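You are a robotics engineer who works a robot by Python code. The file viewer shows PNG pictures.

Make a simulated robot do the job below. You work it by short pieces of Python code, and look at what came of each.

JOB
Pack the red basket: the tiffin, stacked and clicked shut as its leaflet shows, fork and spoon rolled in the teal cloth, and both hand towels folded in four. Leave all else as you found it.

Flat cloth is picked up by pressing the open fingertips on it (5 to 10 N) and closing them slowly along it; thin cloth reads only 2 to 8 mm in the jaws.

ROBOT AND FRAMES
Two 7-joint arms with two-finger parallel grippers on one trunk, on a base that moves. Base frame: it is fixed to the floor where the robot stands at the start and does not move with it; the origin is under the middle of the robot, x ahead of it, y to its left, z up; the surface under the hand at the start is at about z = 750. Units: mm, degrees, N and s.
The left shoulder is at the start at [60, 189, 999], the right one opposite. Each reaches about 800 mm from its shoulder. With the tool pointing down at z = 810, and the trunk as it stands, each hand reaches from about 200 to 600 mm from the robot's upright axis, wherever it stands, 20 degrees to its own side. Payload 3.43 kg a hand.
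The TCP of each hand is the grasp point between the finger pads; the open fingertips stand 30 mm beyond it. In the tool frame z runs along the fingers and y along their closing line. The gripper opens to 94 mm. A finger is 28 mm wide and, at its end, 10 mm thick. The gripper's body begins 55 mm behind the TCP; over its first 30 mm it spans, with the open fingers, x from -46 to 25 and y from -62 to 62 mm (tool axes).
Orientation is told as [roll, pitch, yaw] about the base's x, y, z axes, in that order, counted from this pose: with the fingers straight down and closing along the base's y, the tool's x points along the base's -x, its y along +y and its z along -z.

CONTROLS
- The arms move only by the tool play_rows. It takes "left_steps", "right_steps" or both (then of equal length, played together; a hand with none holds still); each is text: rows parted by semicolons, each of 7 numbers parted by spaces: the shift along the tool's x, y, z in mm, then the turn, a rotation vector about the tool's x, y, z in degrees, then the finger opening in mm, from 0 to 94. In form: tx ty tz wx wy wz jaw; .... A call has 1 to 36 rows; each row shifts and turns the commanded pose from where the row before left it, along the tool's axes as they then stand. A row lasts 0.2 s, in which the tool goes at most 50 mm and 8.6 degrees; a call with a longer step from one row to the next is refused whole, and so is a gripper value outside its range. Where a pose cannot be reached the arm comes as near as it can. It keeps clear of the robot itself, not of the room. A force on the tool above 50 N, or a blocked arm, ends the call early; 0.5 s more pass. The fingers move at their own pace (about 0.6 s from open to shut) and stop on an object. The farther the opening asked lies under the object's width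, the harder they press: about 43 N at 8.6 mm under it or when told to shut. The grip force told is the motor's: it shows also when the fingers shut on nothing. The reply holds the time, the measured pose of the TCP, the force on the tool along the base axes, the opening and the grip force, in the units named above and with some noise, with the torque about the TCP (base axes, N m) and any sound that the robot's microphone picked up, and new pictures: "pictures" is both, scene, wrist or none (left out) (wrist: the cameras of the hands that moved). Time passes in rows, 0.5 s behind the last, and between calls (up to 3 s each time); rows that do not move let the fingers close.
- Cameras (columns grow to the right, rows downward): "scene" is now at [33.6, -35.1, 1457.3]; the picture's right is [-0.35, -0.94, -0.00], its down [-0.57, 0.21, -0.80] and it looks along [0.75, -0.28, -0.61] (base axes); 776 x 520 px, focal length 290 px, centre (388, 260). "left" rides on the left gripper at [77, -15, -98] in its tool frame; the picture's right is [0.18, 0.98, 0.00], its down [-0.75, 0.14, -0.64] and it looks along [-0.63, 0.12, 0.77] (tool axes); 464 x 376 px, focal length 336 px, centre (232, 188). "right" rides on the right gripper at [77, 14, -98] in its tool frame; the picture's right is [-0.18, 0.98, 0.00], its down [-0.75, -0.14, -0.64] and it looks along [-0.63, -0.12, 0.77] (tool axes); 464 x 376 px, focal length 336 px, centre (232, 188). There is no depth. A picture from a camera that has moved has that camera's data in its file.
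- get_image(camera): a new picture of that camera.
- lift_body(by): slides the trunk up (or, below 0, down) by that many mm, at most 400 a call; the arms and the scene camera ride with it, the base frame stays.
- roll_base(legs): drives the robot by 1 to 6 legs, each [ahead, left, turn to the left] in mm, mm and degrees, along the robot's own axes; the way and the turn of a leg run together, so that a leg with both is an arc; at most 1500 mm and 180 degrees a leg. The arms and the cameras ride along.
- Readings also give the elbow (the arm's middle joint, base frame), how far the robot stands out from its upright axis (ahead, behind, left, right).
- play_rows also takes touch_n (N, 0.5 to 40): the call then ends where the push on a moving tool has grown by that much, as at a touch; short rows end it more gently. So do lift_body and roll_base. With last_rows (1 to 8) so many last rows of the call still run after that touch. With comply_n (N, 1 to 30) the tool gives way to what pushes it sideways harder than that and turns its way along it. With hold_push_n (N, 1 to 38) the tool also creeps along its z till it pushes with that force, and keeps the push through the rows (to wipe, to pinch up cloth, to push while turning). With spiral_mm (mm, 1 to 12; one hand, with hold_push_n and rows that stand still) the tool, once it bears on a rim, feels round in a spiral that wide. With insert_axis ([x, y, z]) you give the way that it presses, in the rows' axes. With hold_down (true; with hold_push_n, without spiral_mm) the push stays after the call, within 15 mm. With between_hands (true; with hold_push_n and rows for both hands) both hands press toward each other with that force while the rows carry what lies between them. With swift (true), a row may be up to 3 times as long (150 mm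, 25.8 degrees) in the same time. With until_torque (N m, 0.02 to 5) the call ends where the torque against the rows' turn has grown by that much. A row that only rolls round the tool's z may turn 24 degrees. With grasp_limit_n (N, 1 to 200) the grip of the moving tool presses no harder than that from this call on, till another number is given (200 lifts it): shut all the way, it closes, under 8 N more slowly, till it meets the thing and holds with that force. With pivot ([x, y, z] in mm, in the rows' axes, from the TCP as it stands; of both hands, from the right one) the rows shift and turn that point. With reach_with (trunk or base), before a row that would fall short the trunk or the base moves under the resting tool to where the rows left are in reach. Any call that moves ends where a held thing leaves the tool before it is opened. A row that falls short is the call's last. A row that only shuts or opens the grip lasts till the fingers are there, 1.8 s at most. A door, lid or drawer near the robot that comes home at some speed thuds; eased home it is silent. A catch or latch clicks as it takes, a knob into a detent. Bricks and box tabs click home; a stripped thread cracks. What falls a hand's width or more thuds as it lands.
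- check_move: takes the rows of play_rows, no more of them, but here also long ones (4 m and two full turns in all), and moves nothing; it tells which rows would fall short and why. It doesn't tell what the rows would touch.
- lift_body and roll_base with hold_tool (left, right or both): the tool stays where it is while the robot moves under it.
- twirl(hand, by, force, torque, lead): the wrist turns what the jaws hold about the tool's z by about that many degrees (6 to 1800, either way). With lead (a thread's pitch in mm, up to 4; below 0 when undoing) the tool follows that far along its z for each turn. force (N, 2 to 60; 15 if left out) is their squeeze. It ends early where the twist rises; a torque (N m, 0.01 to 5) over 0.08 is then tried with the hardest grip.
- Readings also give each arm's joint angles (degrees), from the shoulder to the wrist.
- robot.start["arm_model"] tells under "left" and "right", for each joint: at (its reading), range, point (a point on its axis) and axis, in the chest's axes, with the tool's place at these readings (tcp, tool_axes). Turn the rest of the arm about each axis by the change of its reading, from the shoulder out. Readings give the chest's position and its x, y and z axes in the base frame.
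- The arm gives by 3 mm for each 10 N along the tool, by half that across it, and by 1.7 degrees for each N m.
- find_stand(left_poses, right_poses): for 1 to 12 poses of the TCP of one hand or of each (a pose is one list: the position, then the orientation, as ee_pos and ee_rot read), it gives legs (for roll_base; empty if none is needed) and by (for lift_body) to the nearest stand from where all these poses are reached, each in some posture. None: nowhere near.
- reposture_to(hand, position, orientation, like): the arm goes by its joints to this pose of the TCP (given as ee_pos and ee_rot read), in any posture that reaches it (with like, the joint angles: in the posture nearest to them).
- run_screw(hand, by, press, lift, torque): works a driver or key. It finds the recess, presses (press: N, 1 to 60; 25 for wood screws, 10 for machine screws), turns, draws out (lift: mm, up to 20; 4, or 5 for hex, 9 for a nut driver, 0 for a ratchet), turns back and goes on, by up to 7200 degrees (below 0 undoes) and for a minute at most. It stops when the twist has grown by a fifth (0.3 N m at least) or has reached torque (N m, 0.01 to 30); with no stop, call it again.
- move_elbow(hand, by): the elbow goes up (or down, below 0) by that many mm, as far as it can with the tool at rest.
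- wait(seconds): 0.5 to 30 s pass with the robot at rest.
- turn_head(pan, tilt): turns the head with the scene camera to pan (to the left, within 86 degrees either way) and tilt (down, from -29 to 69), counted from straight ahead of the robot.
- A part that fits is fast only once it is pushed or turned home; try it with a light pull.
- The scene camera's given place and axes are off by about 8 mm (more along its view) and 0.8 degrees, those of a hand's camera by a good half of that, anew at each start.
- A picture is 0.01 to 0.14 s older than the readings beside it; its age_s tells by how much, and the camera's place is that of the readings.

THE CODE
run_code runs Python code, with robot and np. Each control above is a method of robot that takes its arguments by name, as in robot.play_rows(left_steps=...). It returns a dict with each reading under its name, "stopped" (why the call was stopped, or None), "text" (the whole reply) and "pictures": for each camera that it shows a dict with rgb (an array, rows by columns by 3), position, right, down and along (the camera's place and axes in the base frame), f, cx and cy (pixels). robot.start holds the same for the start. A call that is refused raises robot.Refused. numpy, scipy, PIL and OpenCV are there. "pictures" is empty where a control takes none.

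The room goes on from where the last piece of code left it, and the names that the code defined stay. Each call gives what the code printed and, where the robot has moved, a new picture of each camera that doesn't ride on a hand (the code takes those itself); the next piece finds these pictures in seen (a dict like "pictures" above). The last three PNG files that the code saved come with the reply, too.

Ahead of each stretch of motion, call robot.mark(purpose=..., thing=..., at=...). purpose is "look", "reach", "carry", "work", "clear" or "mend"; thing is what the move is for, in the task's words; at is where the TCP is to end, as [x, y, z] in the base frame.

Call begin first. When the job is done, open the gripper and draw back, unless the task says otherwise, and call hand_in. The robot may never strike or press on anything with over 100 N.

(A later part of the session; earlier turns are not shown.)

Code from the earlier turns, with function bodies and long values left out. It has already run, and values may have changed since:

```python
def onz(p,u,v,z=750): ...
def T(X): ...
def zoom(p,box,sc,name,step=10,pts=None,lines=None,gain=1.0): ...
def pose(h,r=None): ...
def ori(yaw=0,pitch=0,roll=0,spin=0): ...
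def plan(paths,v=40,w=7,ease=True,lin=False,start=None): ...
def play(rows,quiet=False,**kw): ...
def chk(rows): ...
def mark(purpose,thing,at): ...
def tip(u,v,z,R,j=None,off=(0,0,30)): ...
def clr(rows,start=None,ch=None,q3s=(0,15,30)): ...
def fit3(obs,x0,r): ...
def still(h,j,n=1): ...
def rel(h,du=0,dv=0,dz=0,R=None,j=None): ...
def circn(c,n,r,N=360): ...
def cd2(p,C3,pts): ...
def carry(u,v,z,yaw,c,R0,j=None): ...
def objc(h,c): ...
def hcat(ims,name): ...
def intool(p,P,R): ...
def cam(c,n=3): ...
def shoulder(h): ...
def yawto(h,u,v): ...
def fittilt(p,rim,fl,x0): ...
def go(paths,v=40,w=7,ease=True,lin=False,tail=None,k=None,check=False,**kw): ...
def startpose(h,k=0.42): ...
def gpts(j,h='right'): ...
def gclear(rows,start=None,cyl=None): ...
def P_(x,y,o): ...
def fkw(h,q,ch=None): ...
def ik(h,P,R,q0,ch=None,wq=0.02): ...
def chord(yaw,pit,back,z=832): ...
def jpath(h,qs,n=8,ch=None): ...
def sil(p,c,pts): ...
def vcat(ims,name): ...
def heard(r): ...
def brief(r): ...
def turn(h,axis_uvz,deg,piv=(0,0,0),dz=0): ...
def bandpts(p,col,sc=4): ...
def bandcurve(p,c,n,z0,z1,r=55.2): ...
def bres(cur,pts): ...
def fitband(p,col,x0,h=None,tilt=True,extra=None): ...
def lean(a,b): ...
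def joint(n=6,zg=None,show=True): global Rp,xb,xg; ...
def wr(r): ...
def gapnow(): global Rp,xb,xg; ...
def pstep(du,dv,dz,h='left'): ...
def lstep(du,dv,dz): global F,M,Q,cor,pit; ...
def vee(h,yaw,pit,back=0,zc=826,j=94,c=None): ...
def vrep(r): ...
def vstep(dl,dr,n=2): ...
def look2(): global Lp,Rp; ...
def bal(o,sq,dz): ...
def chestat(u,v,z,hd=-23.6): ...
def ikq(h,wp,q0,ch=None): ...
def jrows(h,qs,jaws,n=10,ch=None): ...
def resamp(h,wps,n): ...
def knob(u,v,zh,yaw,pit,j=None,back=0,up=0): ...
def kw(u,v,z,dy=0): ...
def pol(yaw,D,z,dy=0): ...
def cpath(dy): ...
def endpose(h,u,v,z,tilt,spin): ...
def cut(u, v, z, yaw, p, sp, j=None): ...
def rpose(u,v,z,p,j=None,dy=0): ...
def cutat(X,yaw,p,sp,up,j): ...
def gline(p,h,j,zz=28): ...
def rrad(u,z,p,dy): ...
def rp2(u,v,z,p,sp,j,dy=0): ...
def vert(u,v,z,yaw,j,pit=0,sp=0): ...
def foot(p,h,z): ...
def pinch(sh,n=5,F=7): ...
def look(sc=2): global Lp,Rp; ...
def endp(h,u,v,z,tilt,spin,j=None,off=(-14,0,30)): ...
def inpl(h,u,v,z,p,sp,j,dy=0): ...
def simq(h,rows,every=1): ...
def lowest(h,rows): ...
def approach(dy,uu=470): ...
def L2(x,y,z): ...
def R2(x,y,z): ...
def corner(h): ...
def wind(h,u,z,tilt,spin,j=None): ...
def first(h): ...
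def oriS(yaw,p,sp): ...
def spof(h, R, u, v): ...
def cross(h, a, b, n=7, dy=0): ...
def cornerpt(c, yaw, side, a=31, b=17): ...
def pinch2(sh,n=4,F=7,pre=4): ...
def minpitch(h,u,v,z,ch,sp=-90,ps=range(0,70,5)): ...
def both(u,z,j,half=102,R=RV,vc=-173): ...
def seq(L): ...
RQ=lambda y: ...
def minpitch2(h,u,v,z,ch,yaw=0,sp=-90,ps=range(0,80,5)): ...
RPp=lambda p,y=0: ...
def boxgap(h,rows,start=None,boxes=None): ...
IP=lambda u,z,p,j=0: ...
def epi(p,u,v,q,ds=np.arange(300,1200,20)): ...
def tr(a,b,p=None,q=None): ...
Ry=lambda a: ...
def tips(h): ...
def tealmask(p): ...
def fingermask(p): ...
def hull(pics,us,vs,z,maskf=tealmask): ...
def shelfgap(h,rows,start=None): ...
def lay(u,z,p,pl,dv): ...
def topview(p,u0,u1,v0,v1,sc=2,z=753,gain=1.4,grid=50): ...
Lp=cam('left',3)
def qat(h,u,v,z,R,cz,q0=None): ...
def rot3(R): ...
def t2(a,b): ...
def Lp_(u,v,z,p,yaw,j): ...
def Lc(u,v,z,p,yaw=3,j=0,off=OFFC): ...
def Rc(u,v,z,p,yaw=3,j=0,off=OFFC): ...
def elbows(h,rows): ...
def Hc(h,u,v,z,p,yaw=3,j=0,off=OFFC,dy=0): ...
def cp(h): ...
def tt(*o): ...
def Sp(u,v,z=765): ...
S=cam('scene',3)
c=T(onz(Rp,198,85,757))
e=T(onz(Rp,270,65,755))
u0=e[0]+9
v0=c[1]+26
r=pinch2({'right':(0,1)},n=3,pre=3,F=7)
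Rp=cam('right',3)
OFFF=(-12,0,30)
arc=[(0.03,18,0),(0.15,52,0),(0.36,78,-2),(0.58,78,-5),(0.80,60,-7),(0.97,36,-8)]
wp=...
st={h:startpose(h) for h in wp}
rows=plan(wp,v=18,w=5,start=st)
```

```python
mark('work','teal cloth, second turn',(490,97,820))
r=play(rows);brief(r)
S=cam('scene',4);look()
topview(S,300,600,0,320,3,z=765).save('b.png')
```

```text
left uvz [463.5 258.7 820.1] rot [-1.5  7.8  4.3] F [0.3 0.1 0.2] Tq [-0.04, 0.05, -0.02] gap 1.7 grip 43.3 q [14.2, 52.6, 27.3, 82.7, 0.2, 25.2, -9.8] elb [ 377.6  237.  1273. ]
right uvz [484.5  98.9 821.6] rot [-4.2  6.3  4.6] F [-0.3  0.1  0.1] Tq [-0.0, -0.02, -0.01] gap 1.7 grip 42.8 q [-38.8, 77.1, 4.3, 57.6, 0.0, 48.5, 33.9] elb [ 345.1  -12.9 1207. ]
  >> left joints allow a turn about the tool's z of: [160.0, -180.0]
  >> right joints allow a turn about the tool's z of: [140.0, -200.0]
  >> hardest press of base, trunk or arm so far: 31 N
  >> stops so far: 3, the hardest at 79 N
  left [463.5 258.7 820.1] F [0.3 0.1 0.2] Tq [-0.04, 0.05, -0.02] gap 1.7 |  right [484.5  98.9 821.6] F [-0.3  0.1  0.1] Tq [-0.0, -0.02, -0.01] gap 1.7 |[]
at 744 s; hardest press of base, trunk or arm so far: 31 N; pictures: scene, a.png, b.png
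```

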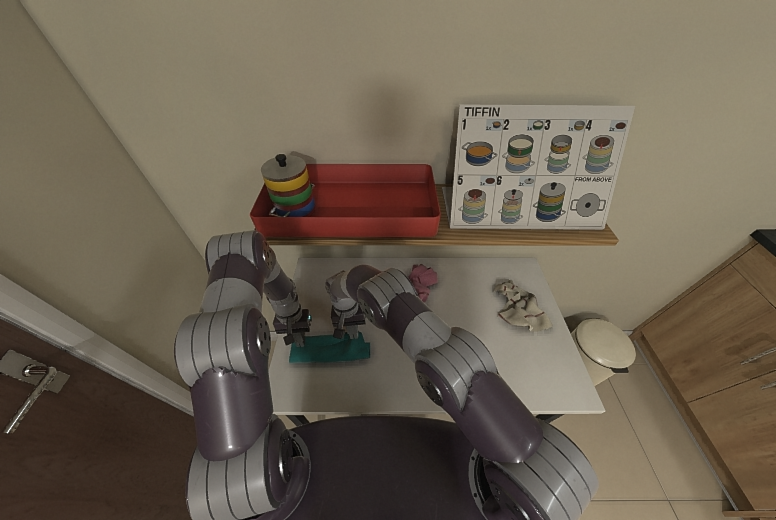

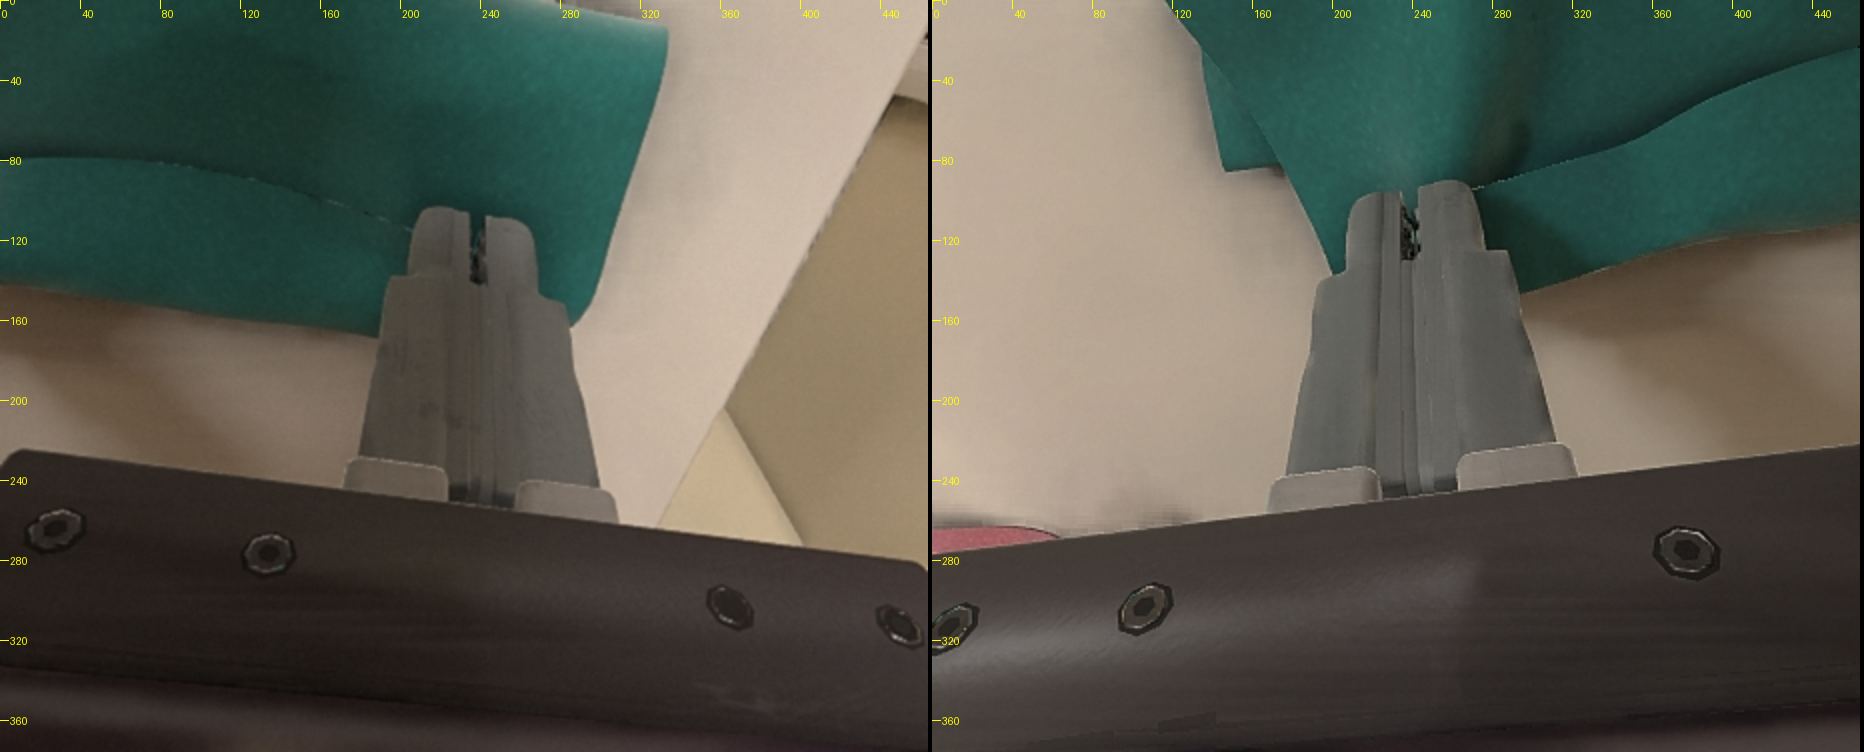

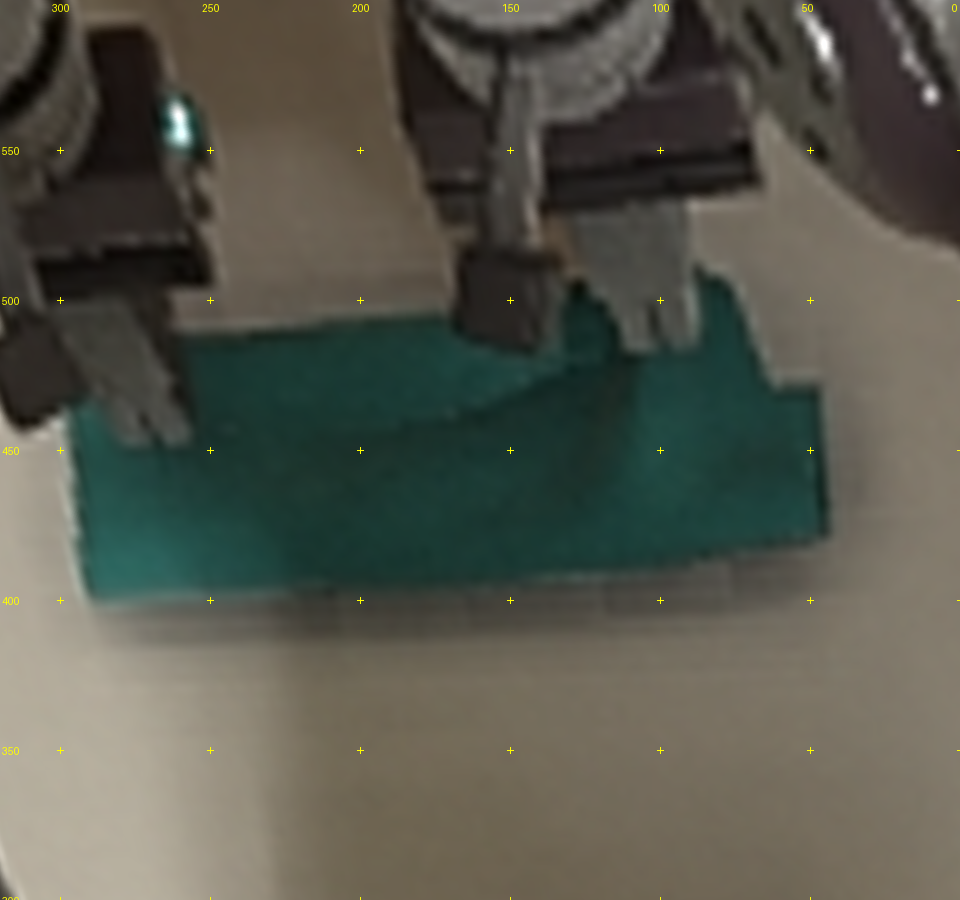

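```python
def cf(h):
    P,R=pose(h);return T(P+R@np.array(OFFF,float))
a,b=cf('left'),cf('right');print(a,b)
wp={'left':[Hc('left',a[0]+16,a[1]+1,a[2]-2,-8,5,0,OFFF)],'right':[Hc('right',b[0]+13,b[1]+1,b[2]-3,-7,5,0,OFFF)]}
r=go(wp,v=6,quiet=True)
r=play({'left':[[0,0,0,0,0,0,14],[0,0,-2,0,0,0,24]],'right':[[0,0,0,0,0,0,14],[0,0,-2,0,0,0,24]]},quiet=True)
wp={'left':[Hc('left',a[0]+16,a[1],815,-6,5,26,OFFF),Hc('left',455,252,835,-2,5,40,OFFF),Hc('left',410,245,825,0,5,52,OFFF)],
    'right':[Hc('right',b[0]+13,b[1],813,-5,5,26,OFFF),Hc('right',472,101,833,-2,5,40,OFFF),Hc('right',425,104,822,0,5,52,OFFF)]}
r=go(wp,v=18,w=5,check=True);brief(r)
S=cam('scene',4);look()
topview(S,300,600,0,320,3,z=765).save('b.png')
```

```text
[471.4 258.5 788.8] [493.3  97.4 790.5]
left clear min 56 at row 0 of 8, end 152; wrist dist max 443
right clear min 47 at row 1 of 8, end 140; wrist dist max 547
left uvz [398.2 243.4 854.9] rot [-0.1  0.2  5. ] F [ 0.4 -0.  -0.1] Tq [-0.01, 0.06, 0.01] gap 52.8 grip 0.0 q [14.4, 34.7, 37.6, 103.2, 0.3, 4.5, -9.5] elb [ 343.2  228.5 1327.9]
right uvz [413.5 103.2 852.7] rot [ 0.3 -0.1  4.7] F [-0.1  0.2  0.3] Tq [-0.03, -0.01, 0.0] gap 52.8 grip 0.0 q [-44.9, 56.3, 15.5, 82.4, 0.4, 25.4, 39.7] elb [ 305.9   -3.8 1287. ]
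  >> left joints allow a turn about the tool's z of: [320.0, -340.0]
  >> right joints allow a turn about the tool's z of: [130.0, -210.0]
  >> hardest press of base, trunk or arm so far: 31 N
  >> stops so far: 3, the hardest at 79 N
  left [398.2 243.4 854.9] F [ 0.4 -0.  -0.1] Tq [-0.01, 0.06, 0.01] gap 52.8 |  right [413.5 103.2 852.7] F [-0.1  0.2  0.3] Tq [-0.03, -0.01, 0.0] gap 52.8 |[]
at 750 s; hardest press of base, trunk or arm so far: 31 N; pictures: scene, a.png, b.png
```

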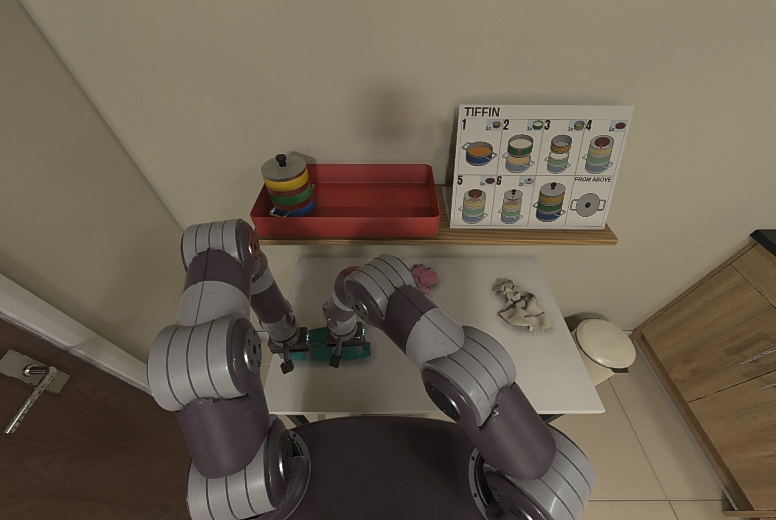

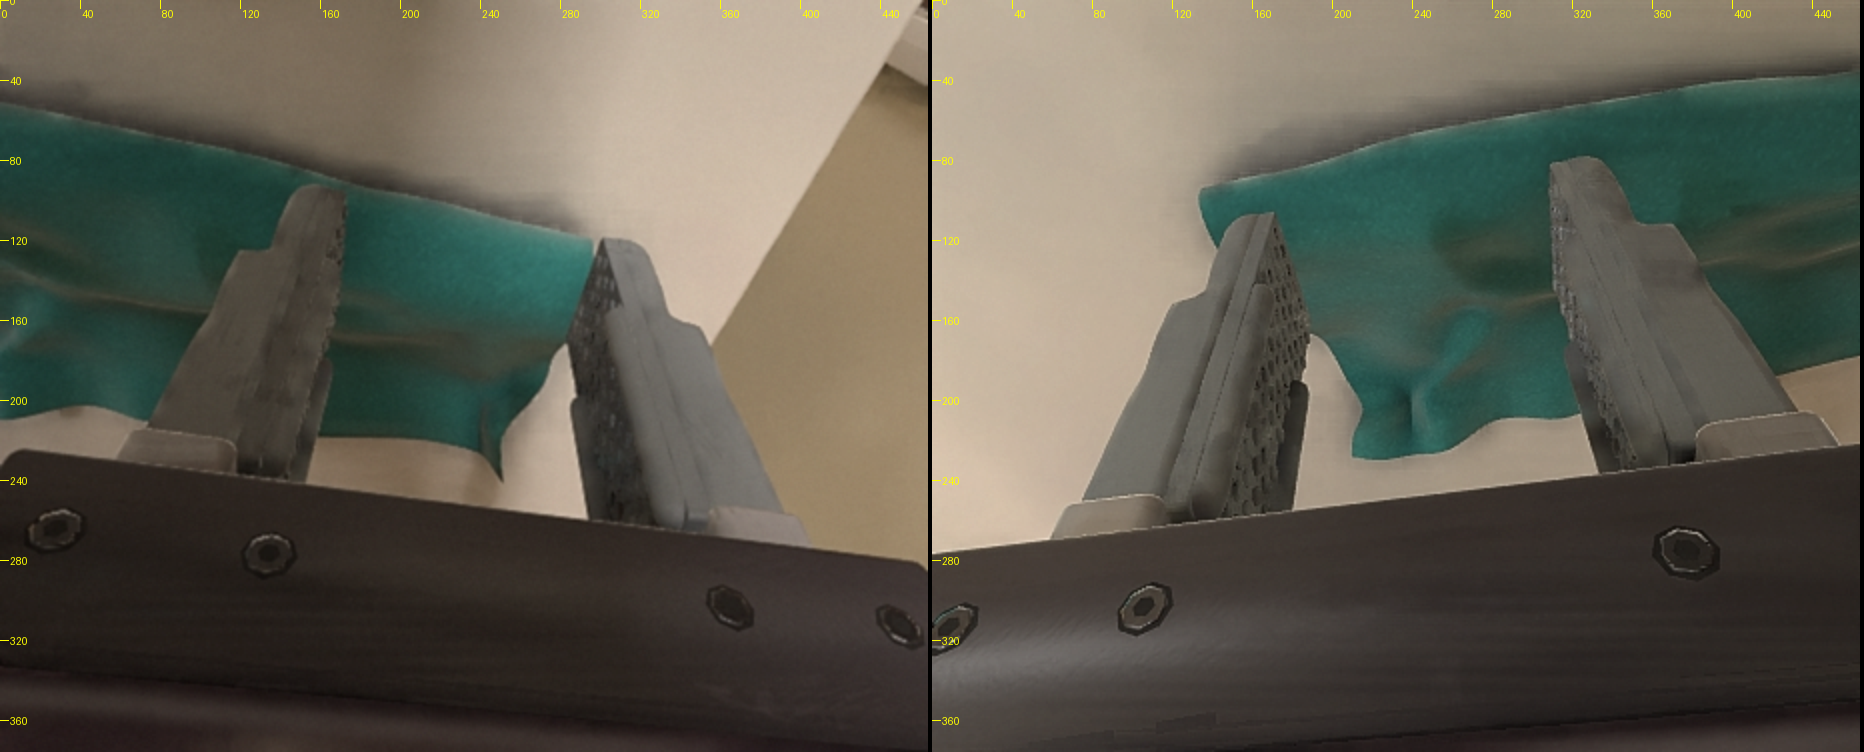

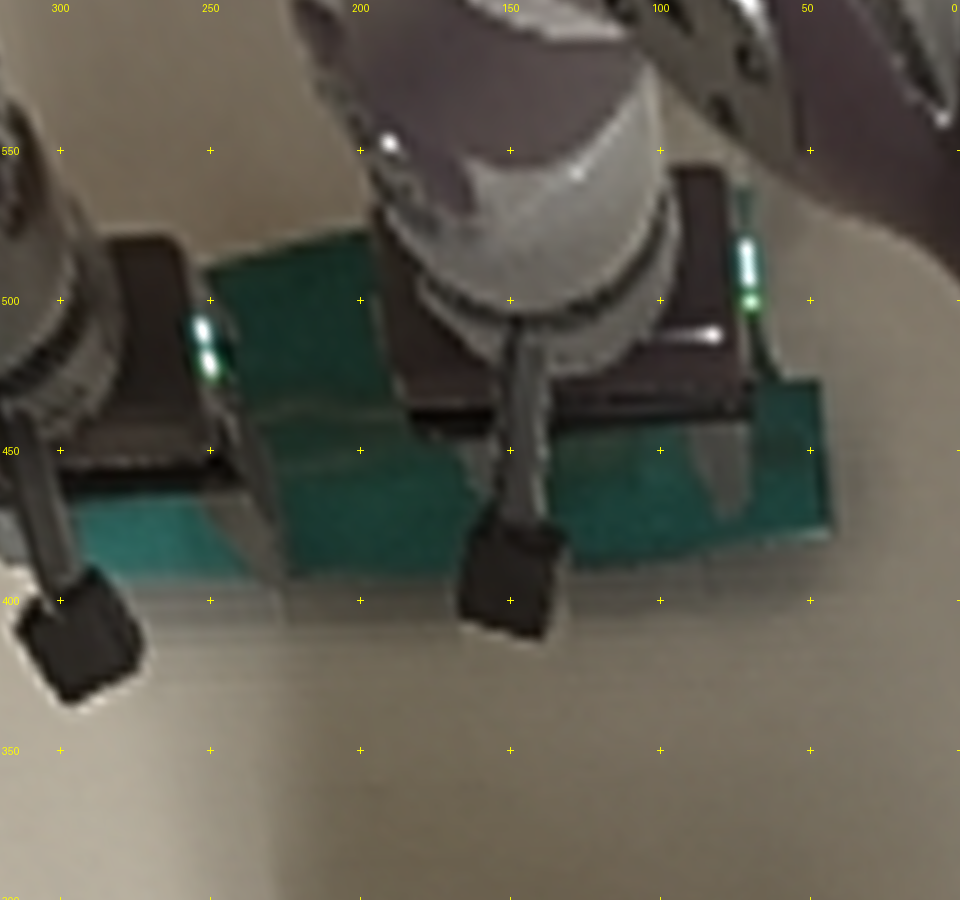

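```python
for nm,px,z in [('near fold left end',(296,120),762),('near fold',(150,85),760),('far side',(284,171),760),('tail corner',(250,241),765),('tail edge',(180,218),757)]: print('L',nm,T(onz(Lp,*px,z)))
for nm,px,z in [('near fold right end',(134,96),757),('near fold',(260,63),757),('far side',(188,166),760),('tail corner',(210,228),755),('tail edge',(300,209),755)]: print('R',nm,T(onz(Rp,*px,z)))
mark('reach','roll, both ends',(445,52,790))
wp={'left':[vert(412,272,822,25,58),vert(430,284,815,62,66),vert(436,284,805,94,72)],'right':[vert(428,64,820,-15,58),vert(443,52,812,-52,66),vert(447,52,802,-86,72)]}
r=go(wp,v=24,w=8,check=True);brief(r)
S=cam('scene',4);look()
topview(S,300,600,0,320,3,z=765).save('b.png')
```

```text
L near fold left end [412.5 288.8 762. ]
L near fold [415.7 196.6 760. ]
L far side [453.7 297.1 760. ]
L tail corner [527.2 294.8 765. ]
L tail edge [524.8 233.7 757. ]
R near fold right end [424.9  38.8 757. ]
R near fold [412.8 114.5 757. ]
R far side [477.1  62.  760. ]
R tail corner [545.3  67.3 755. ]
R tail edge [531.  140.6 755. ]
left clear min 119 at row 12 of 13, end 119; wrist dist max 383
right clear min 111 at row 10 of 13, end 111; wrist dist max 459
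left uvz [435.9 284.1 835.8] rot [-0.4 -0.1 93.9] F [ 0.4 -0.2  0. ] Tq [-0.0, 0.05, 0.01] gap 70.3 grip 0.1 q [19.2, 42.3, 34.7, 92.3, -0.1, 10.1, 74.9] elb [ 352.6  254.5 1302.2]
right uvz [447.1  52.4 831.4] rot [ -0.2  -0.2 -86.2] F [0.  0.2 0. ] Tq [-0.04, 0.02, 0.0] gap 70.3 grip 0.1 q [-37.1, 58.0, 17.8, 80.8, -0.1, 23.5, 123.2] elb [ 334.7  -31.4 1272. ]
  >> left joints allow a turn about the tool's z of: [250.0, -90.0]
  >> right joints allow a turn about the tool's z of: [50.0, -290.0]
  >> hardest press of base, trunk or arm so far: 31 N
  >> stops so far: 3, the hardest at 79 N
  left [435.9 284.1 835.8] F [ 0.4 -0.2  0. ] Tq [-0.0, 0.05, 0.01] gap 70.3 |  right [447.1  52.4 831.4] F [0.  0.2 0. ] Tq [-0.04, 0.02, 0.0] gap 70.3 |[]
at 753 s; hardest press of base, trunk or arm so far: 31 N; pictures: scene, a.png, b.png
```

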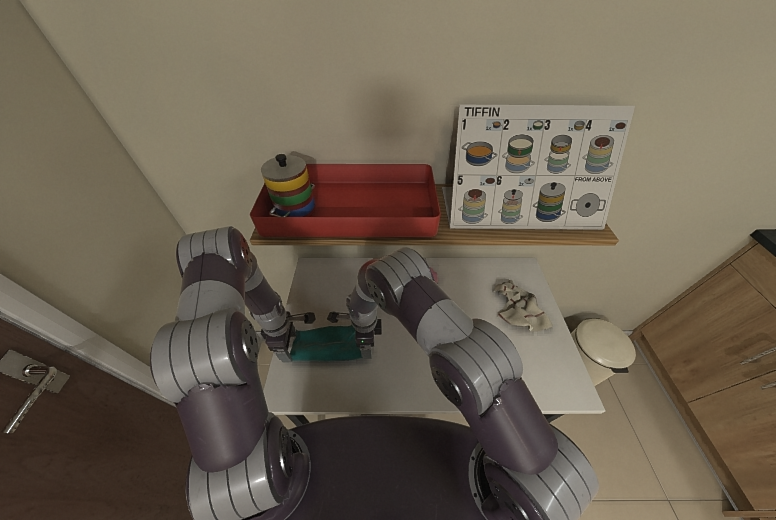

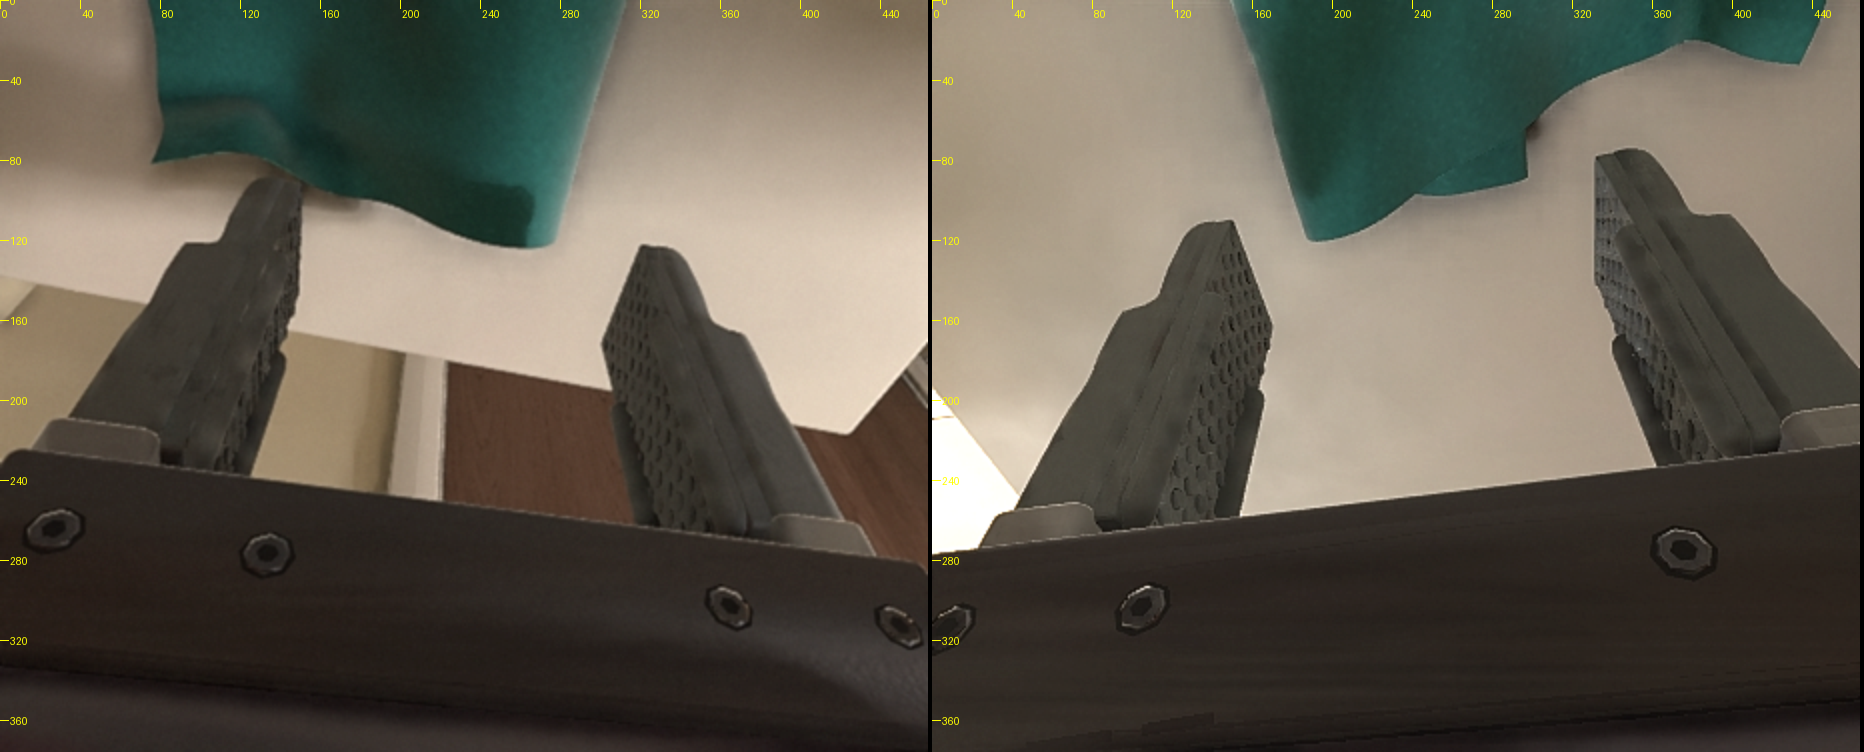

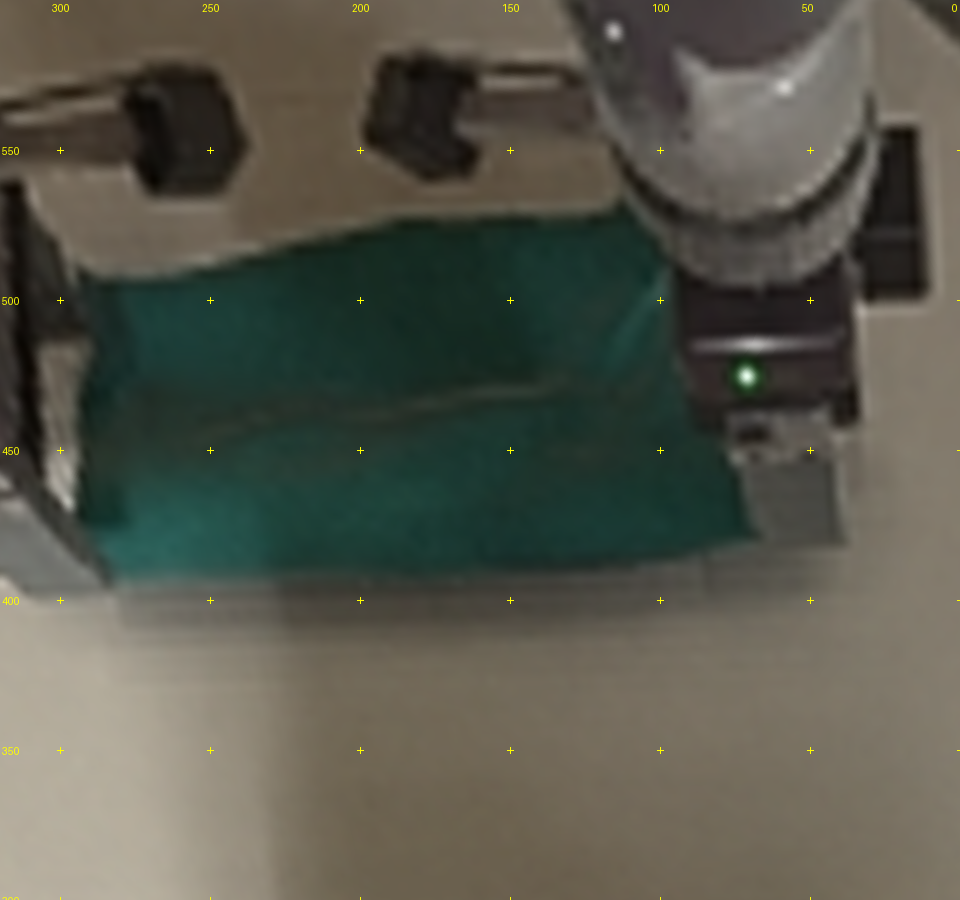

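```python
print('left near fold end');tt((Lp,277,121),Sp(409,289,765))
for nm,px,z in [('near fold end',(277,121),765),('near fold',(312,3),763),('top end',(240,120),775),('far side end',(185,100),760),('tail corner',(76,81),765)]: print('L',nm,T(onz(Lp,*px,z)))
for nm,px,z in [('near fold end',(188,119),760),('near fold',(150,3),758),('top end',(240,98),768),('inner far fold end',(298,89),756),('outer edge',(299,62),760),('tail corner',(434,32),755)]: print('R',nm,T(onz(Rp,*px,z)))
for cz in (1250,1320,1400):
    ch=chestat(45,-23,cz)
    print(cz,[[minpitch2(h,u,v,1112,ch,0,sp) for u in (680,720,760,815)] for h,v,sp in (('left',135,-90),('right',-97,90))])
```

```text
left near fold end
[408.5 290.  768.1] [2.0, 2.0]
L near fold end [407.8 293.7 765. ]
L near fold [412.1 234.  763. ]
L top end [429.6 293.2 775. ]
L far side end [460.1 297.1 760. ]
L tail corner [516.7 298.8 765. ]
R near fold end [414.9  35.6 760. ]
R near fold [409.2  92.9 758. ]
R top end [444.7  48.4 768. ]
R inner far fold end [475.1  44.3 756. ]
R outer edge [474.8  60.  760. ]
R tail corner [538.7  65.1 755. ]
1250 [[15, 20, 25, 35], [15, 20, 25, 35]]
1320 [[10, 15, 20, 30], [10, 15, 20, 35]]
1400 [[5, 10, 20, 35], [5, 15, 20, 35]]
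at 753 s; hardest press of base, trunk or arm so far: 31 N; pictures: none, as the robot has not moved
```

```python
r=go({'left':[vert(435,284,760,94,68)],'right':[vert(446,50,757,-86,74)]},v=14,quiet=True)
jl=[68]*3+[56,44,32,20,13,0,0,0];jr=[74]*3+[61,48,35,22,13,0,0,0]
r=play({'left':[[0]*6+[j] for j in jl],'right':[[0]*6+[j] for j in jr]},hold_push_n=3);brief(r)
print(tips('left'),tips('right'))
S=cam('scene',4);look()
topview(S,300,600,0,320,3,z=765).save('b.png')
```

```text
left uvz [435.1 284.7 785.2] rot [-0.1  0.1 94. ] F [0.5 1.6 3. ] Tq [-0.0, 0.03, 0.0] gap 7.9 grip 18.5 q [19.5, 51.7, 35.1, 85.7, 1.0, 7.4, 73.6] elb [ 367.3  260.8 1255. ]
right uvz [445.4  49.4 784.8] rot [  0.    0.1 -85.5] F [ 0.5 -2.5  2.7] Tq [-0.06, -0.06, -0.01] gap 4.0 grip 9.1 q [-36.9, 65.1, 18.7, 75.8, 0.3, 20.3, 122.0] elb [ 341.9  -28.4 1232. ]
  >> left_mean force: [0.55, 0.5, 2.65]
  >> right_mean force: [-0.08, -0.79, 2.75]
  >> left joints allow a turn about the tool's z of: [250.0, -90.0]
  >> right joints allow a turn about the tool's z of: [50.0, -290.0]
  >> hardest press of base, trunk or arm so far: 31 N
  >> stops so far: 3, the hardest at 79 N
  left [435.1 284.7 785.2] F [0.3 0.7 2.6] Tq [-0.0, 0.03, 0.0] gap 7.9 |  right [445.4  49.4 784.8] F [ 0.2 -0.8  2.8] Tq [-0.06, -0.06, -0.01] gap 4.0 |[] 
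[435.2 284.7 755.2] [445.4  49.5 754.8]
at 770 s; hardest press of base, trunk or arm so far: 31 N; pictures: scene, a.png, b.png
```

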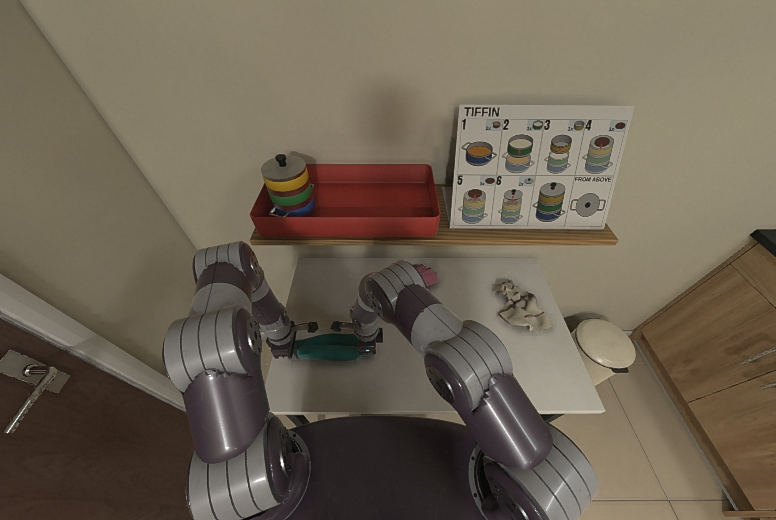

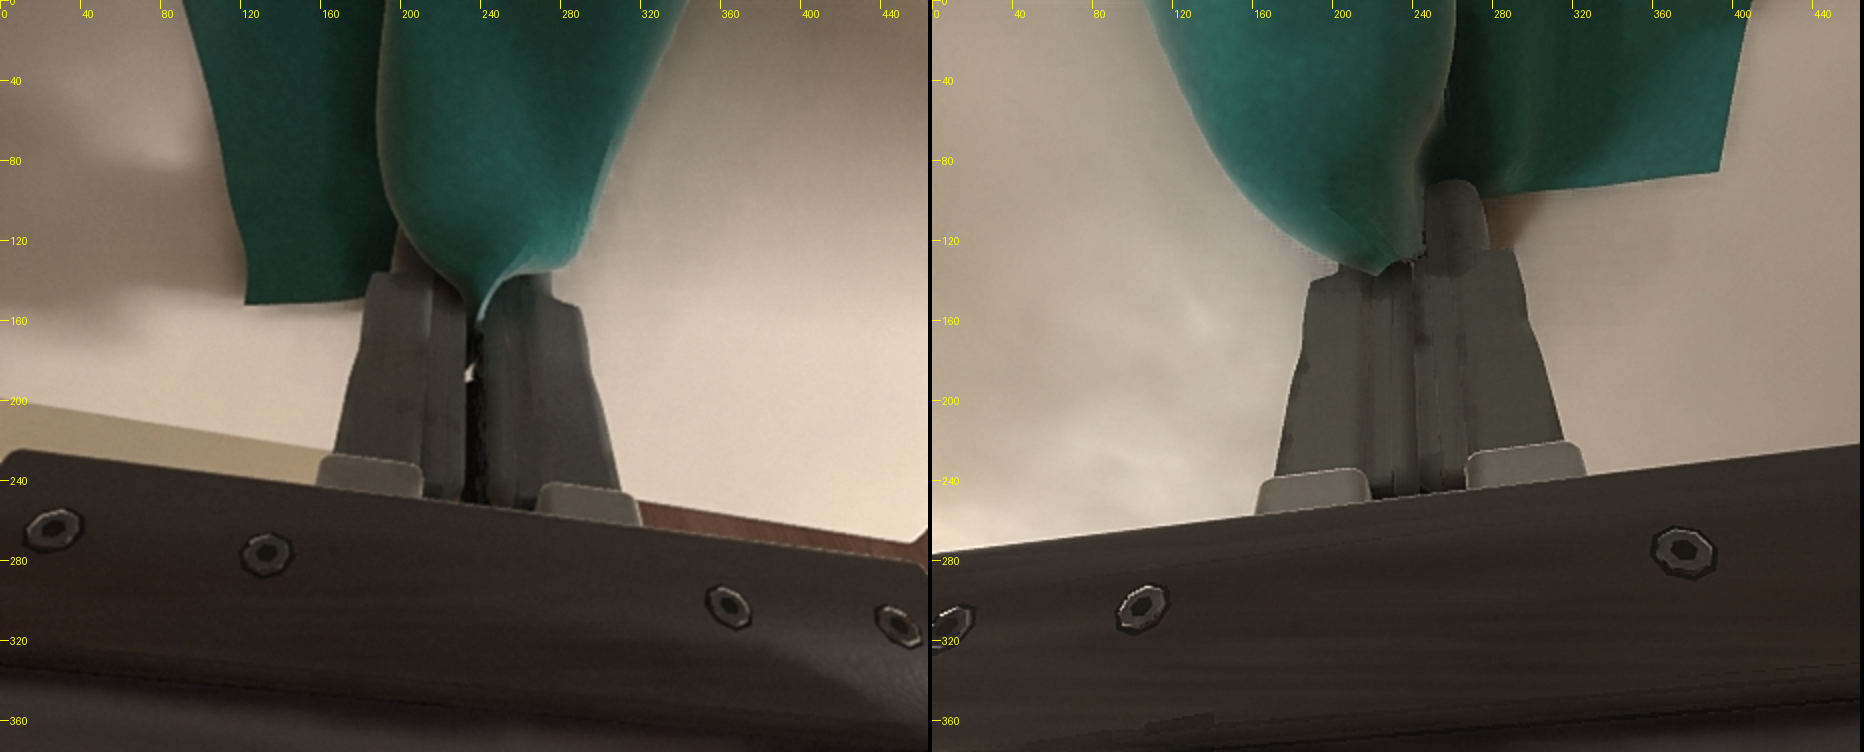

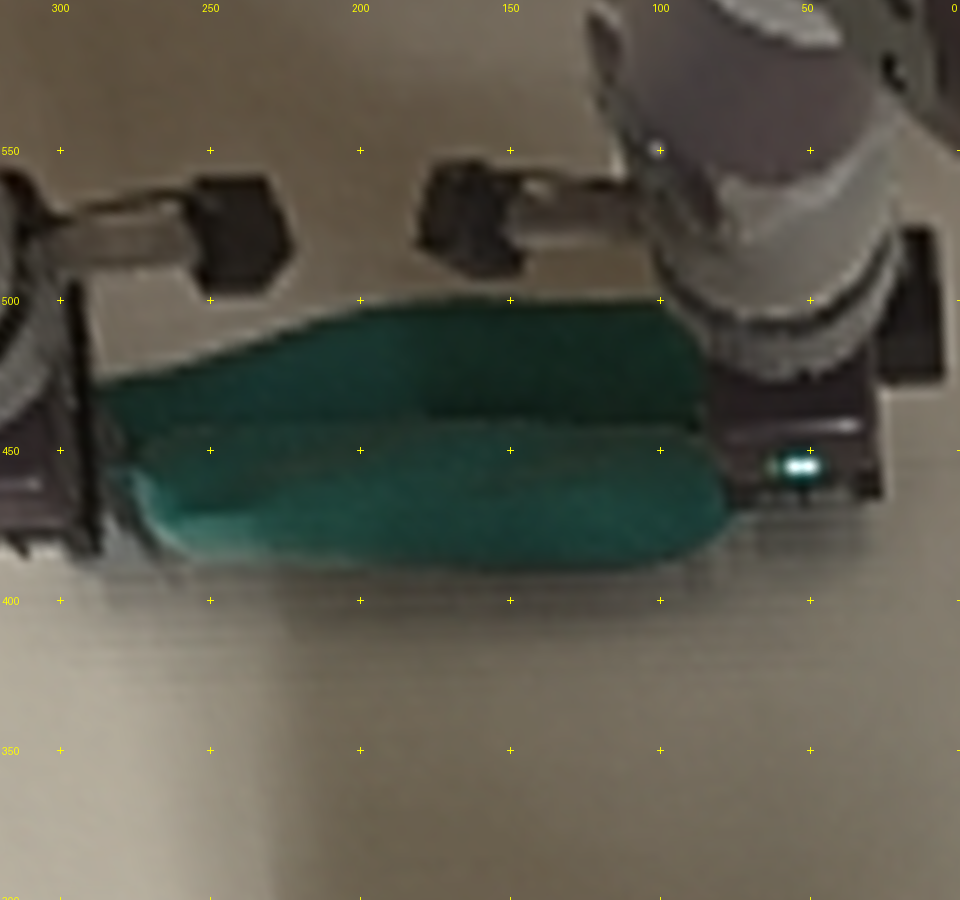

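```python
mark('carry','roll of fork and spoon',(760,-97,1140))
r=go({'left':[vert(435,284,762,94,0),vert(435,283.5,800,94,0)],'right':[vert(445.5,50,761,-86,0),vert(445.5,50.5,798,-86,0)]},v=10,k=1);brief(r)
S=cam('scene',4);look()
zoom(S,(265,305,400,385),7,'b.png',step=10,gain=1.7)
```

```text
left uvz [435.1 283.2 829.3] rot [ 0.   0.1 93.9] F [ 0.3  0.7 -0.5] Tq [0.03, 0.06, -0.01] gap 7.6 grip 18.3 q [19.2, 43.6, 34.7, 91.5, 0.5, 10.1, 74.5] elb [ 355.2  255.7 1296. ]
right uvz [445.8  50.8 826.7] rot [ -0.1   0.  -86. ] F [-0.2 -0.7 -0.7] Tq [-0.07, -0.03, -0.01] gap 3.6 grip 6.9 q [-37.1, 58.1, 18.7, 80.5, 0.1, 22.6, 122.8] elb [ 335.2  -32.3 1268.9]
  >> left joints allow a turn about the tool's z of: [250.0, -90.0]
  >> right joints allow a turn about the tool's z of: [50.0, -290.0]
  >> hardest press of base, trunk or arm so far: 31 N
  >> stops so far: 3, the hardest at 79 N
  left [435.1 283.2 829.3] F [ 0.3  0.7 -0.5] Tq [0.03, 0.06, -0.01] gap 7.6 |  right [445.8  50.8 826.7] F [-0.2 -0.7 -0.7] Tq [-0.07, -0.03, -0.01] gap 3.6 |[]
at 772 s; hardest press of base, trunk or arm so far: 31 N; pictures: scene, a.png, b.png
```

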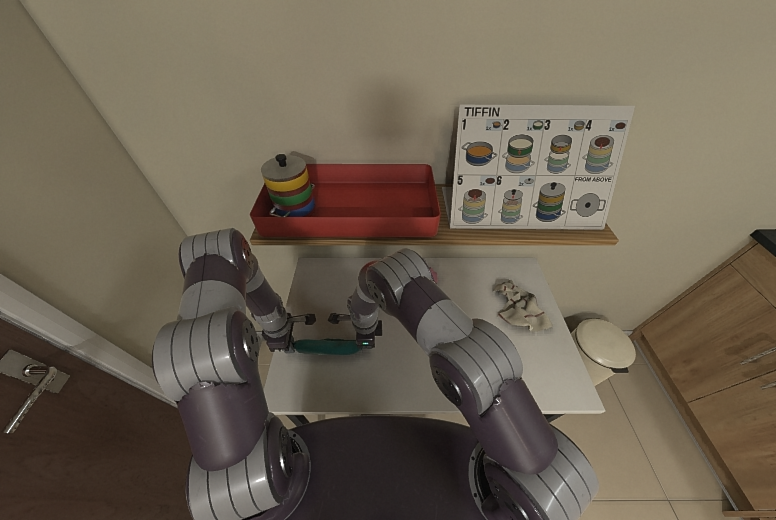

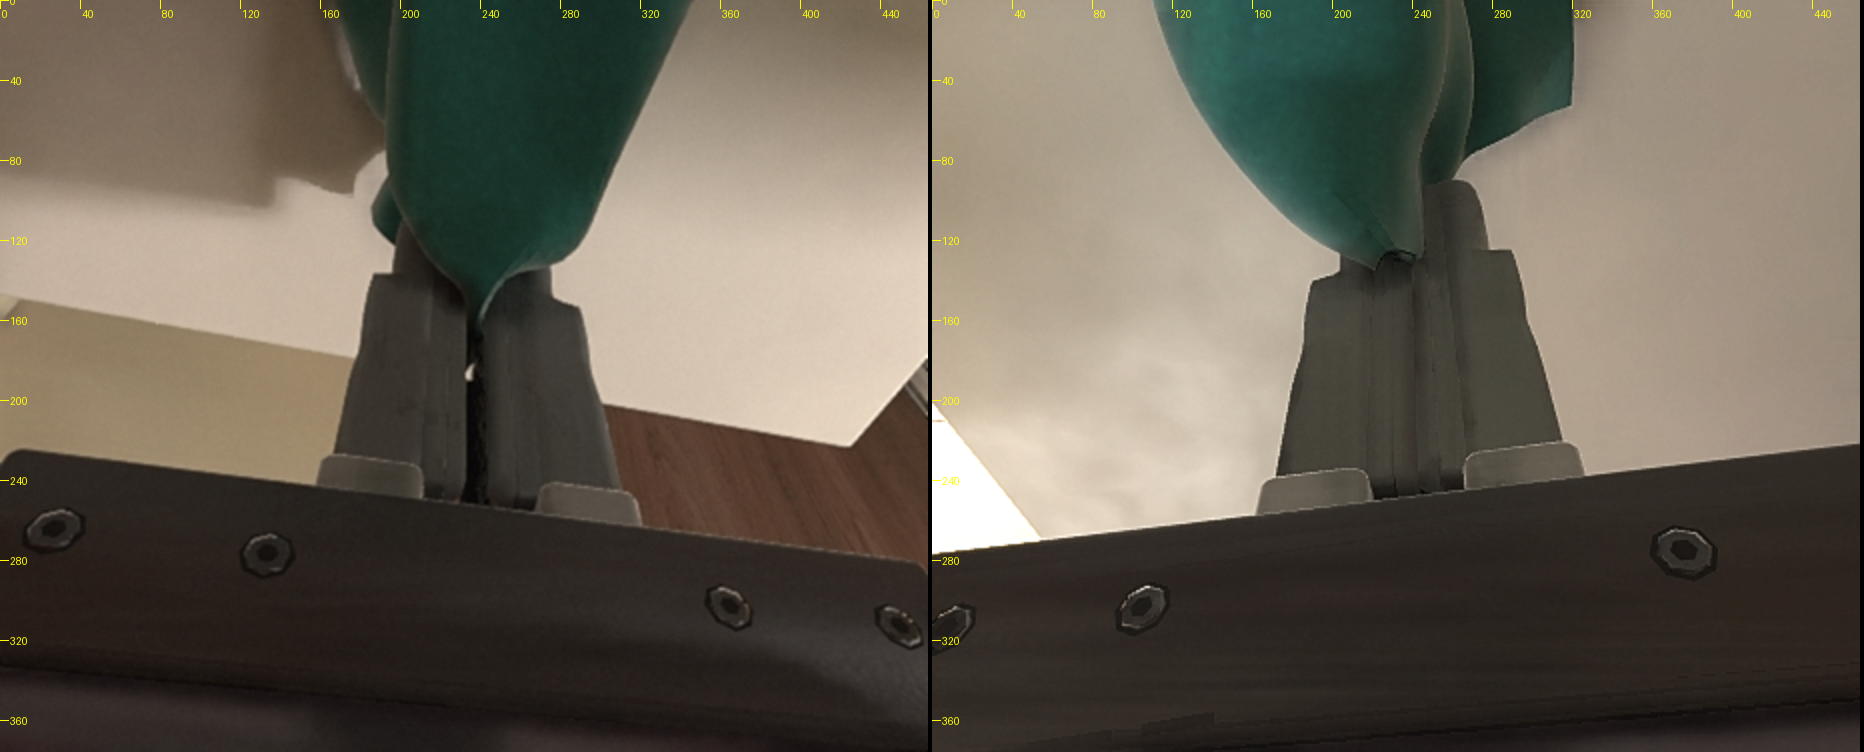

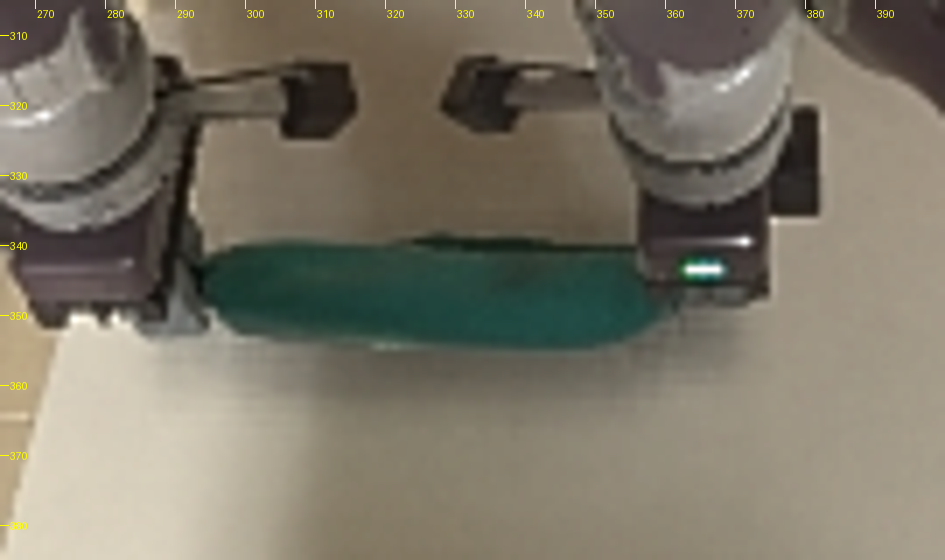

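```python
r=play({'left':[[0,0,-3,0,0,0,0],[0,0,-4,0,0,0,0],[0,0,-4,0,0,0,0]],'right':[[0,0,-3,0,0,0,0],[0,0,-4,0,0,0,0],[0,0,-4,0,0,0,0]]},grasp_limit_n=35);brief(r)
look()
```

```text
left uvz [435.1 283.1 840.5] rot [ 0.3 -0.1 93.9] F [ 0.3  1.  -0.4] Tq [0.01, 0.05, -0.01] gap 7.3 grip 33.1 q [19.0, 41.8, 34.1, 92.8, -1.1, 11.4, 76.2] elb [ 352.1  253.2 1305.9]
right uvz [445.8  51.1 837.7] rot [ -0.1  -0.1 -86. ] F [-0.1 -0.9 -0.7] Tq [-0.07, -0.04, -0.01] gap 3.0 grip 43.4 q [-37.1, 56.4, 18.6, 81.6, -0.1, 23.5, 123.1] elb [ 332.2  -33.7 1277.9]
  >> left joints allow a turn about the tool's z of: [250.0, -90.0]
  >> right joints allow a turn about the tool's z of: [50.0, -290.0]
  >> hardest press of base, trunk or arm so far: 31 N
  >> stops so far: 3, the hardest at 79 N
  left [435.1 283.1 840.5] F [ 0.3  1.  -0.4] Tq [0.01, 0.05, -0.01] gap 7.3 |  right [445.8  51.1 837.7] F [-0.1 -0.9 -0.7] Tq [-0.07, -0.04, -0.01] gap 3.0 |[]
at 773 s; hardest press of base, trunk or arm so far: 31 N; pictures: scene, a.png
```

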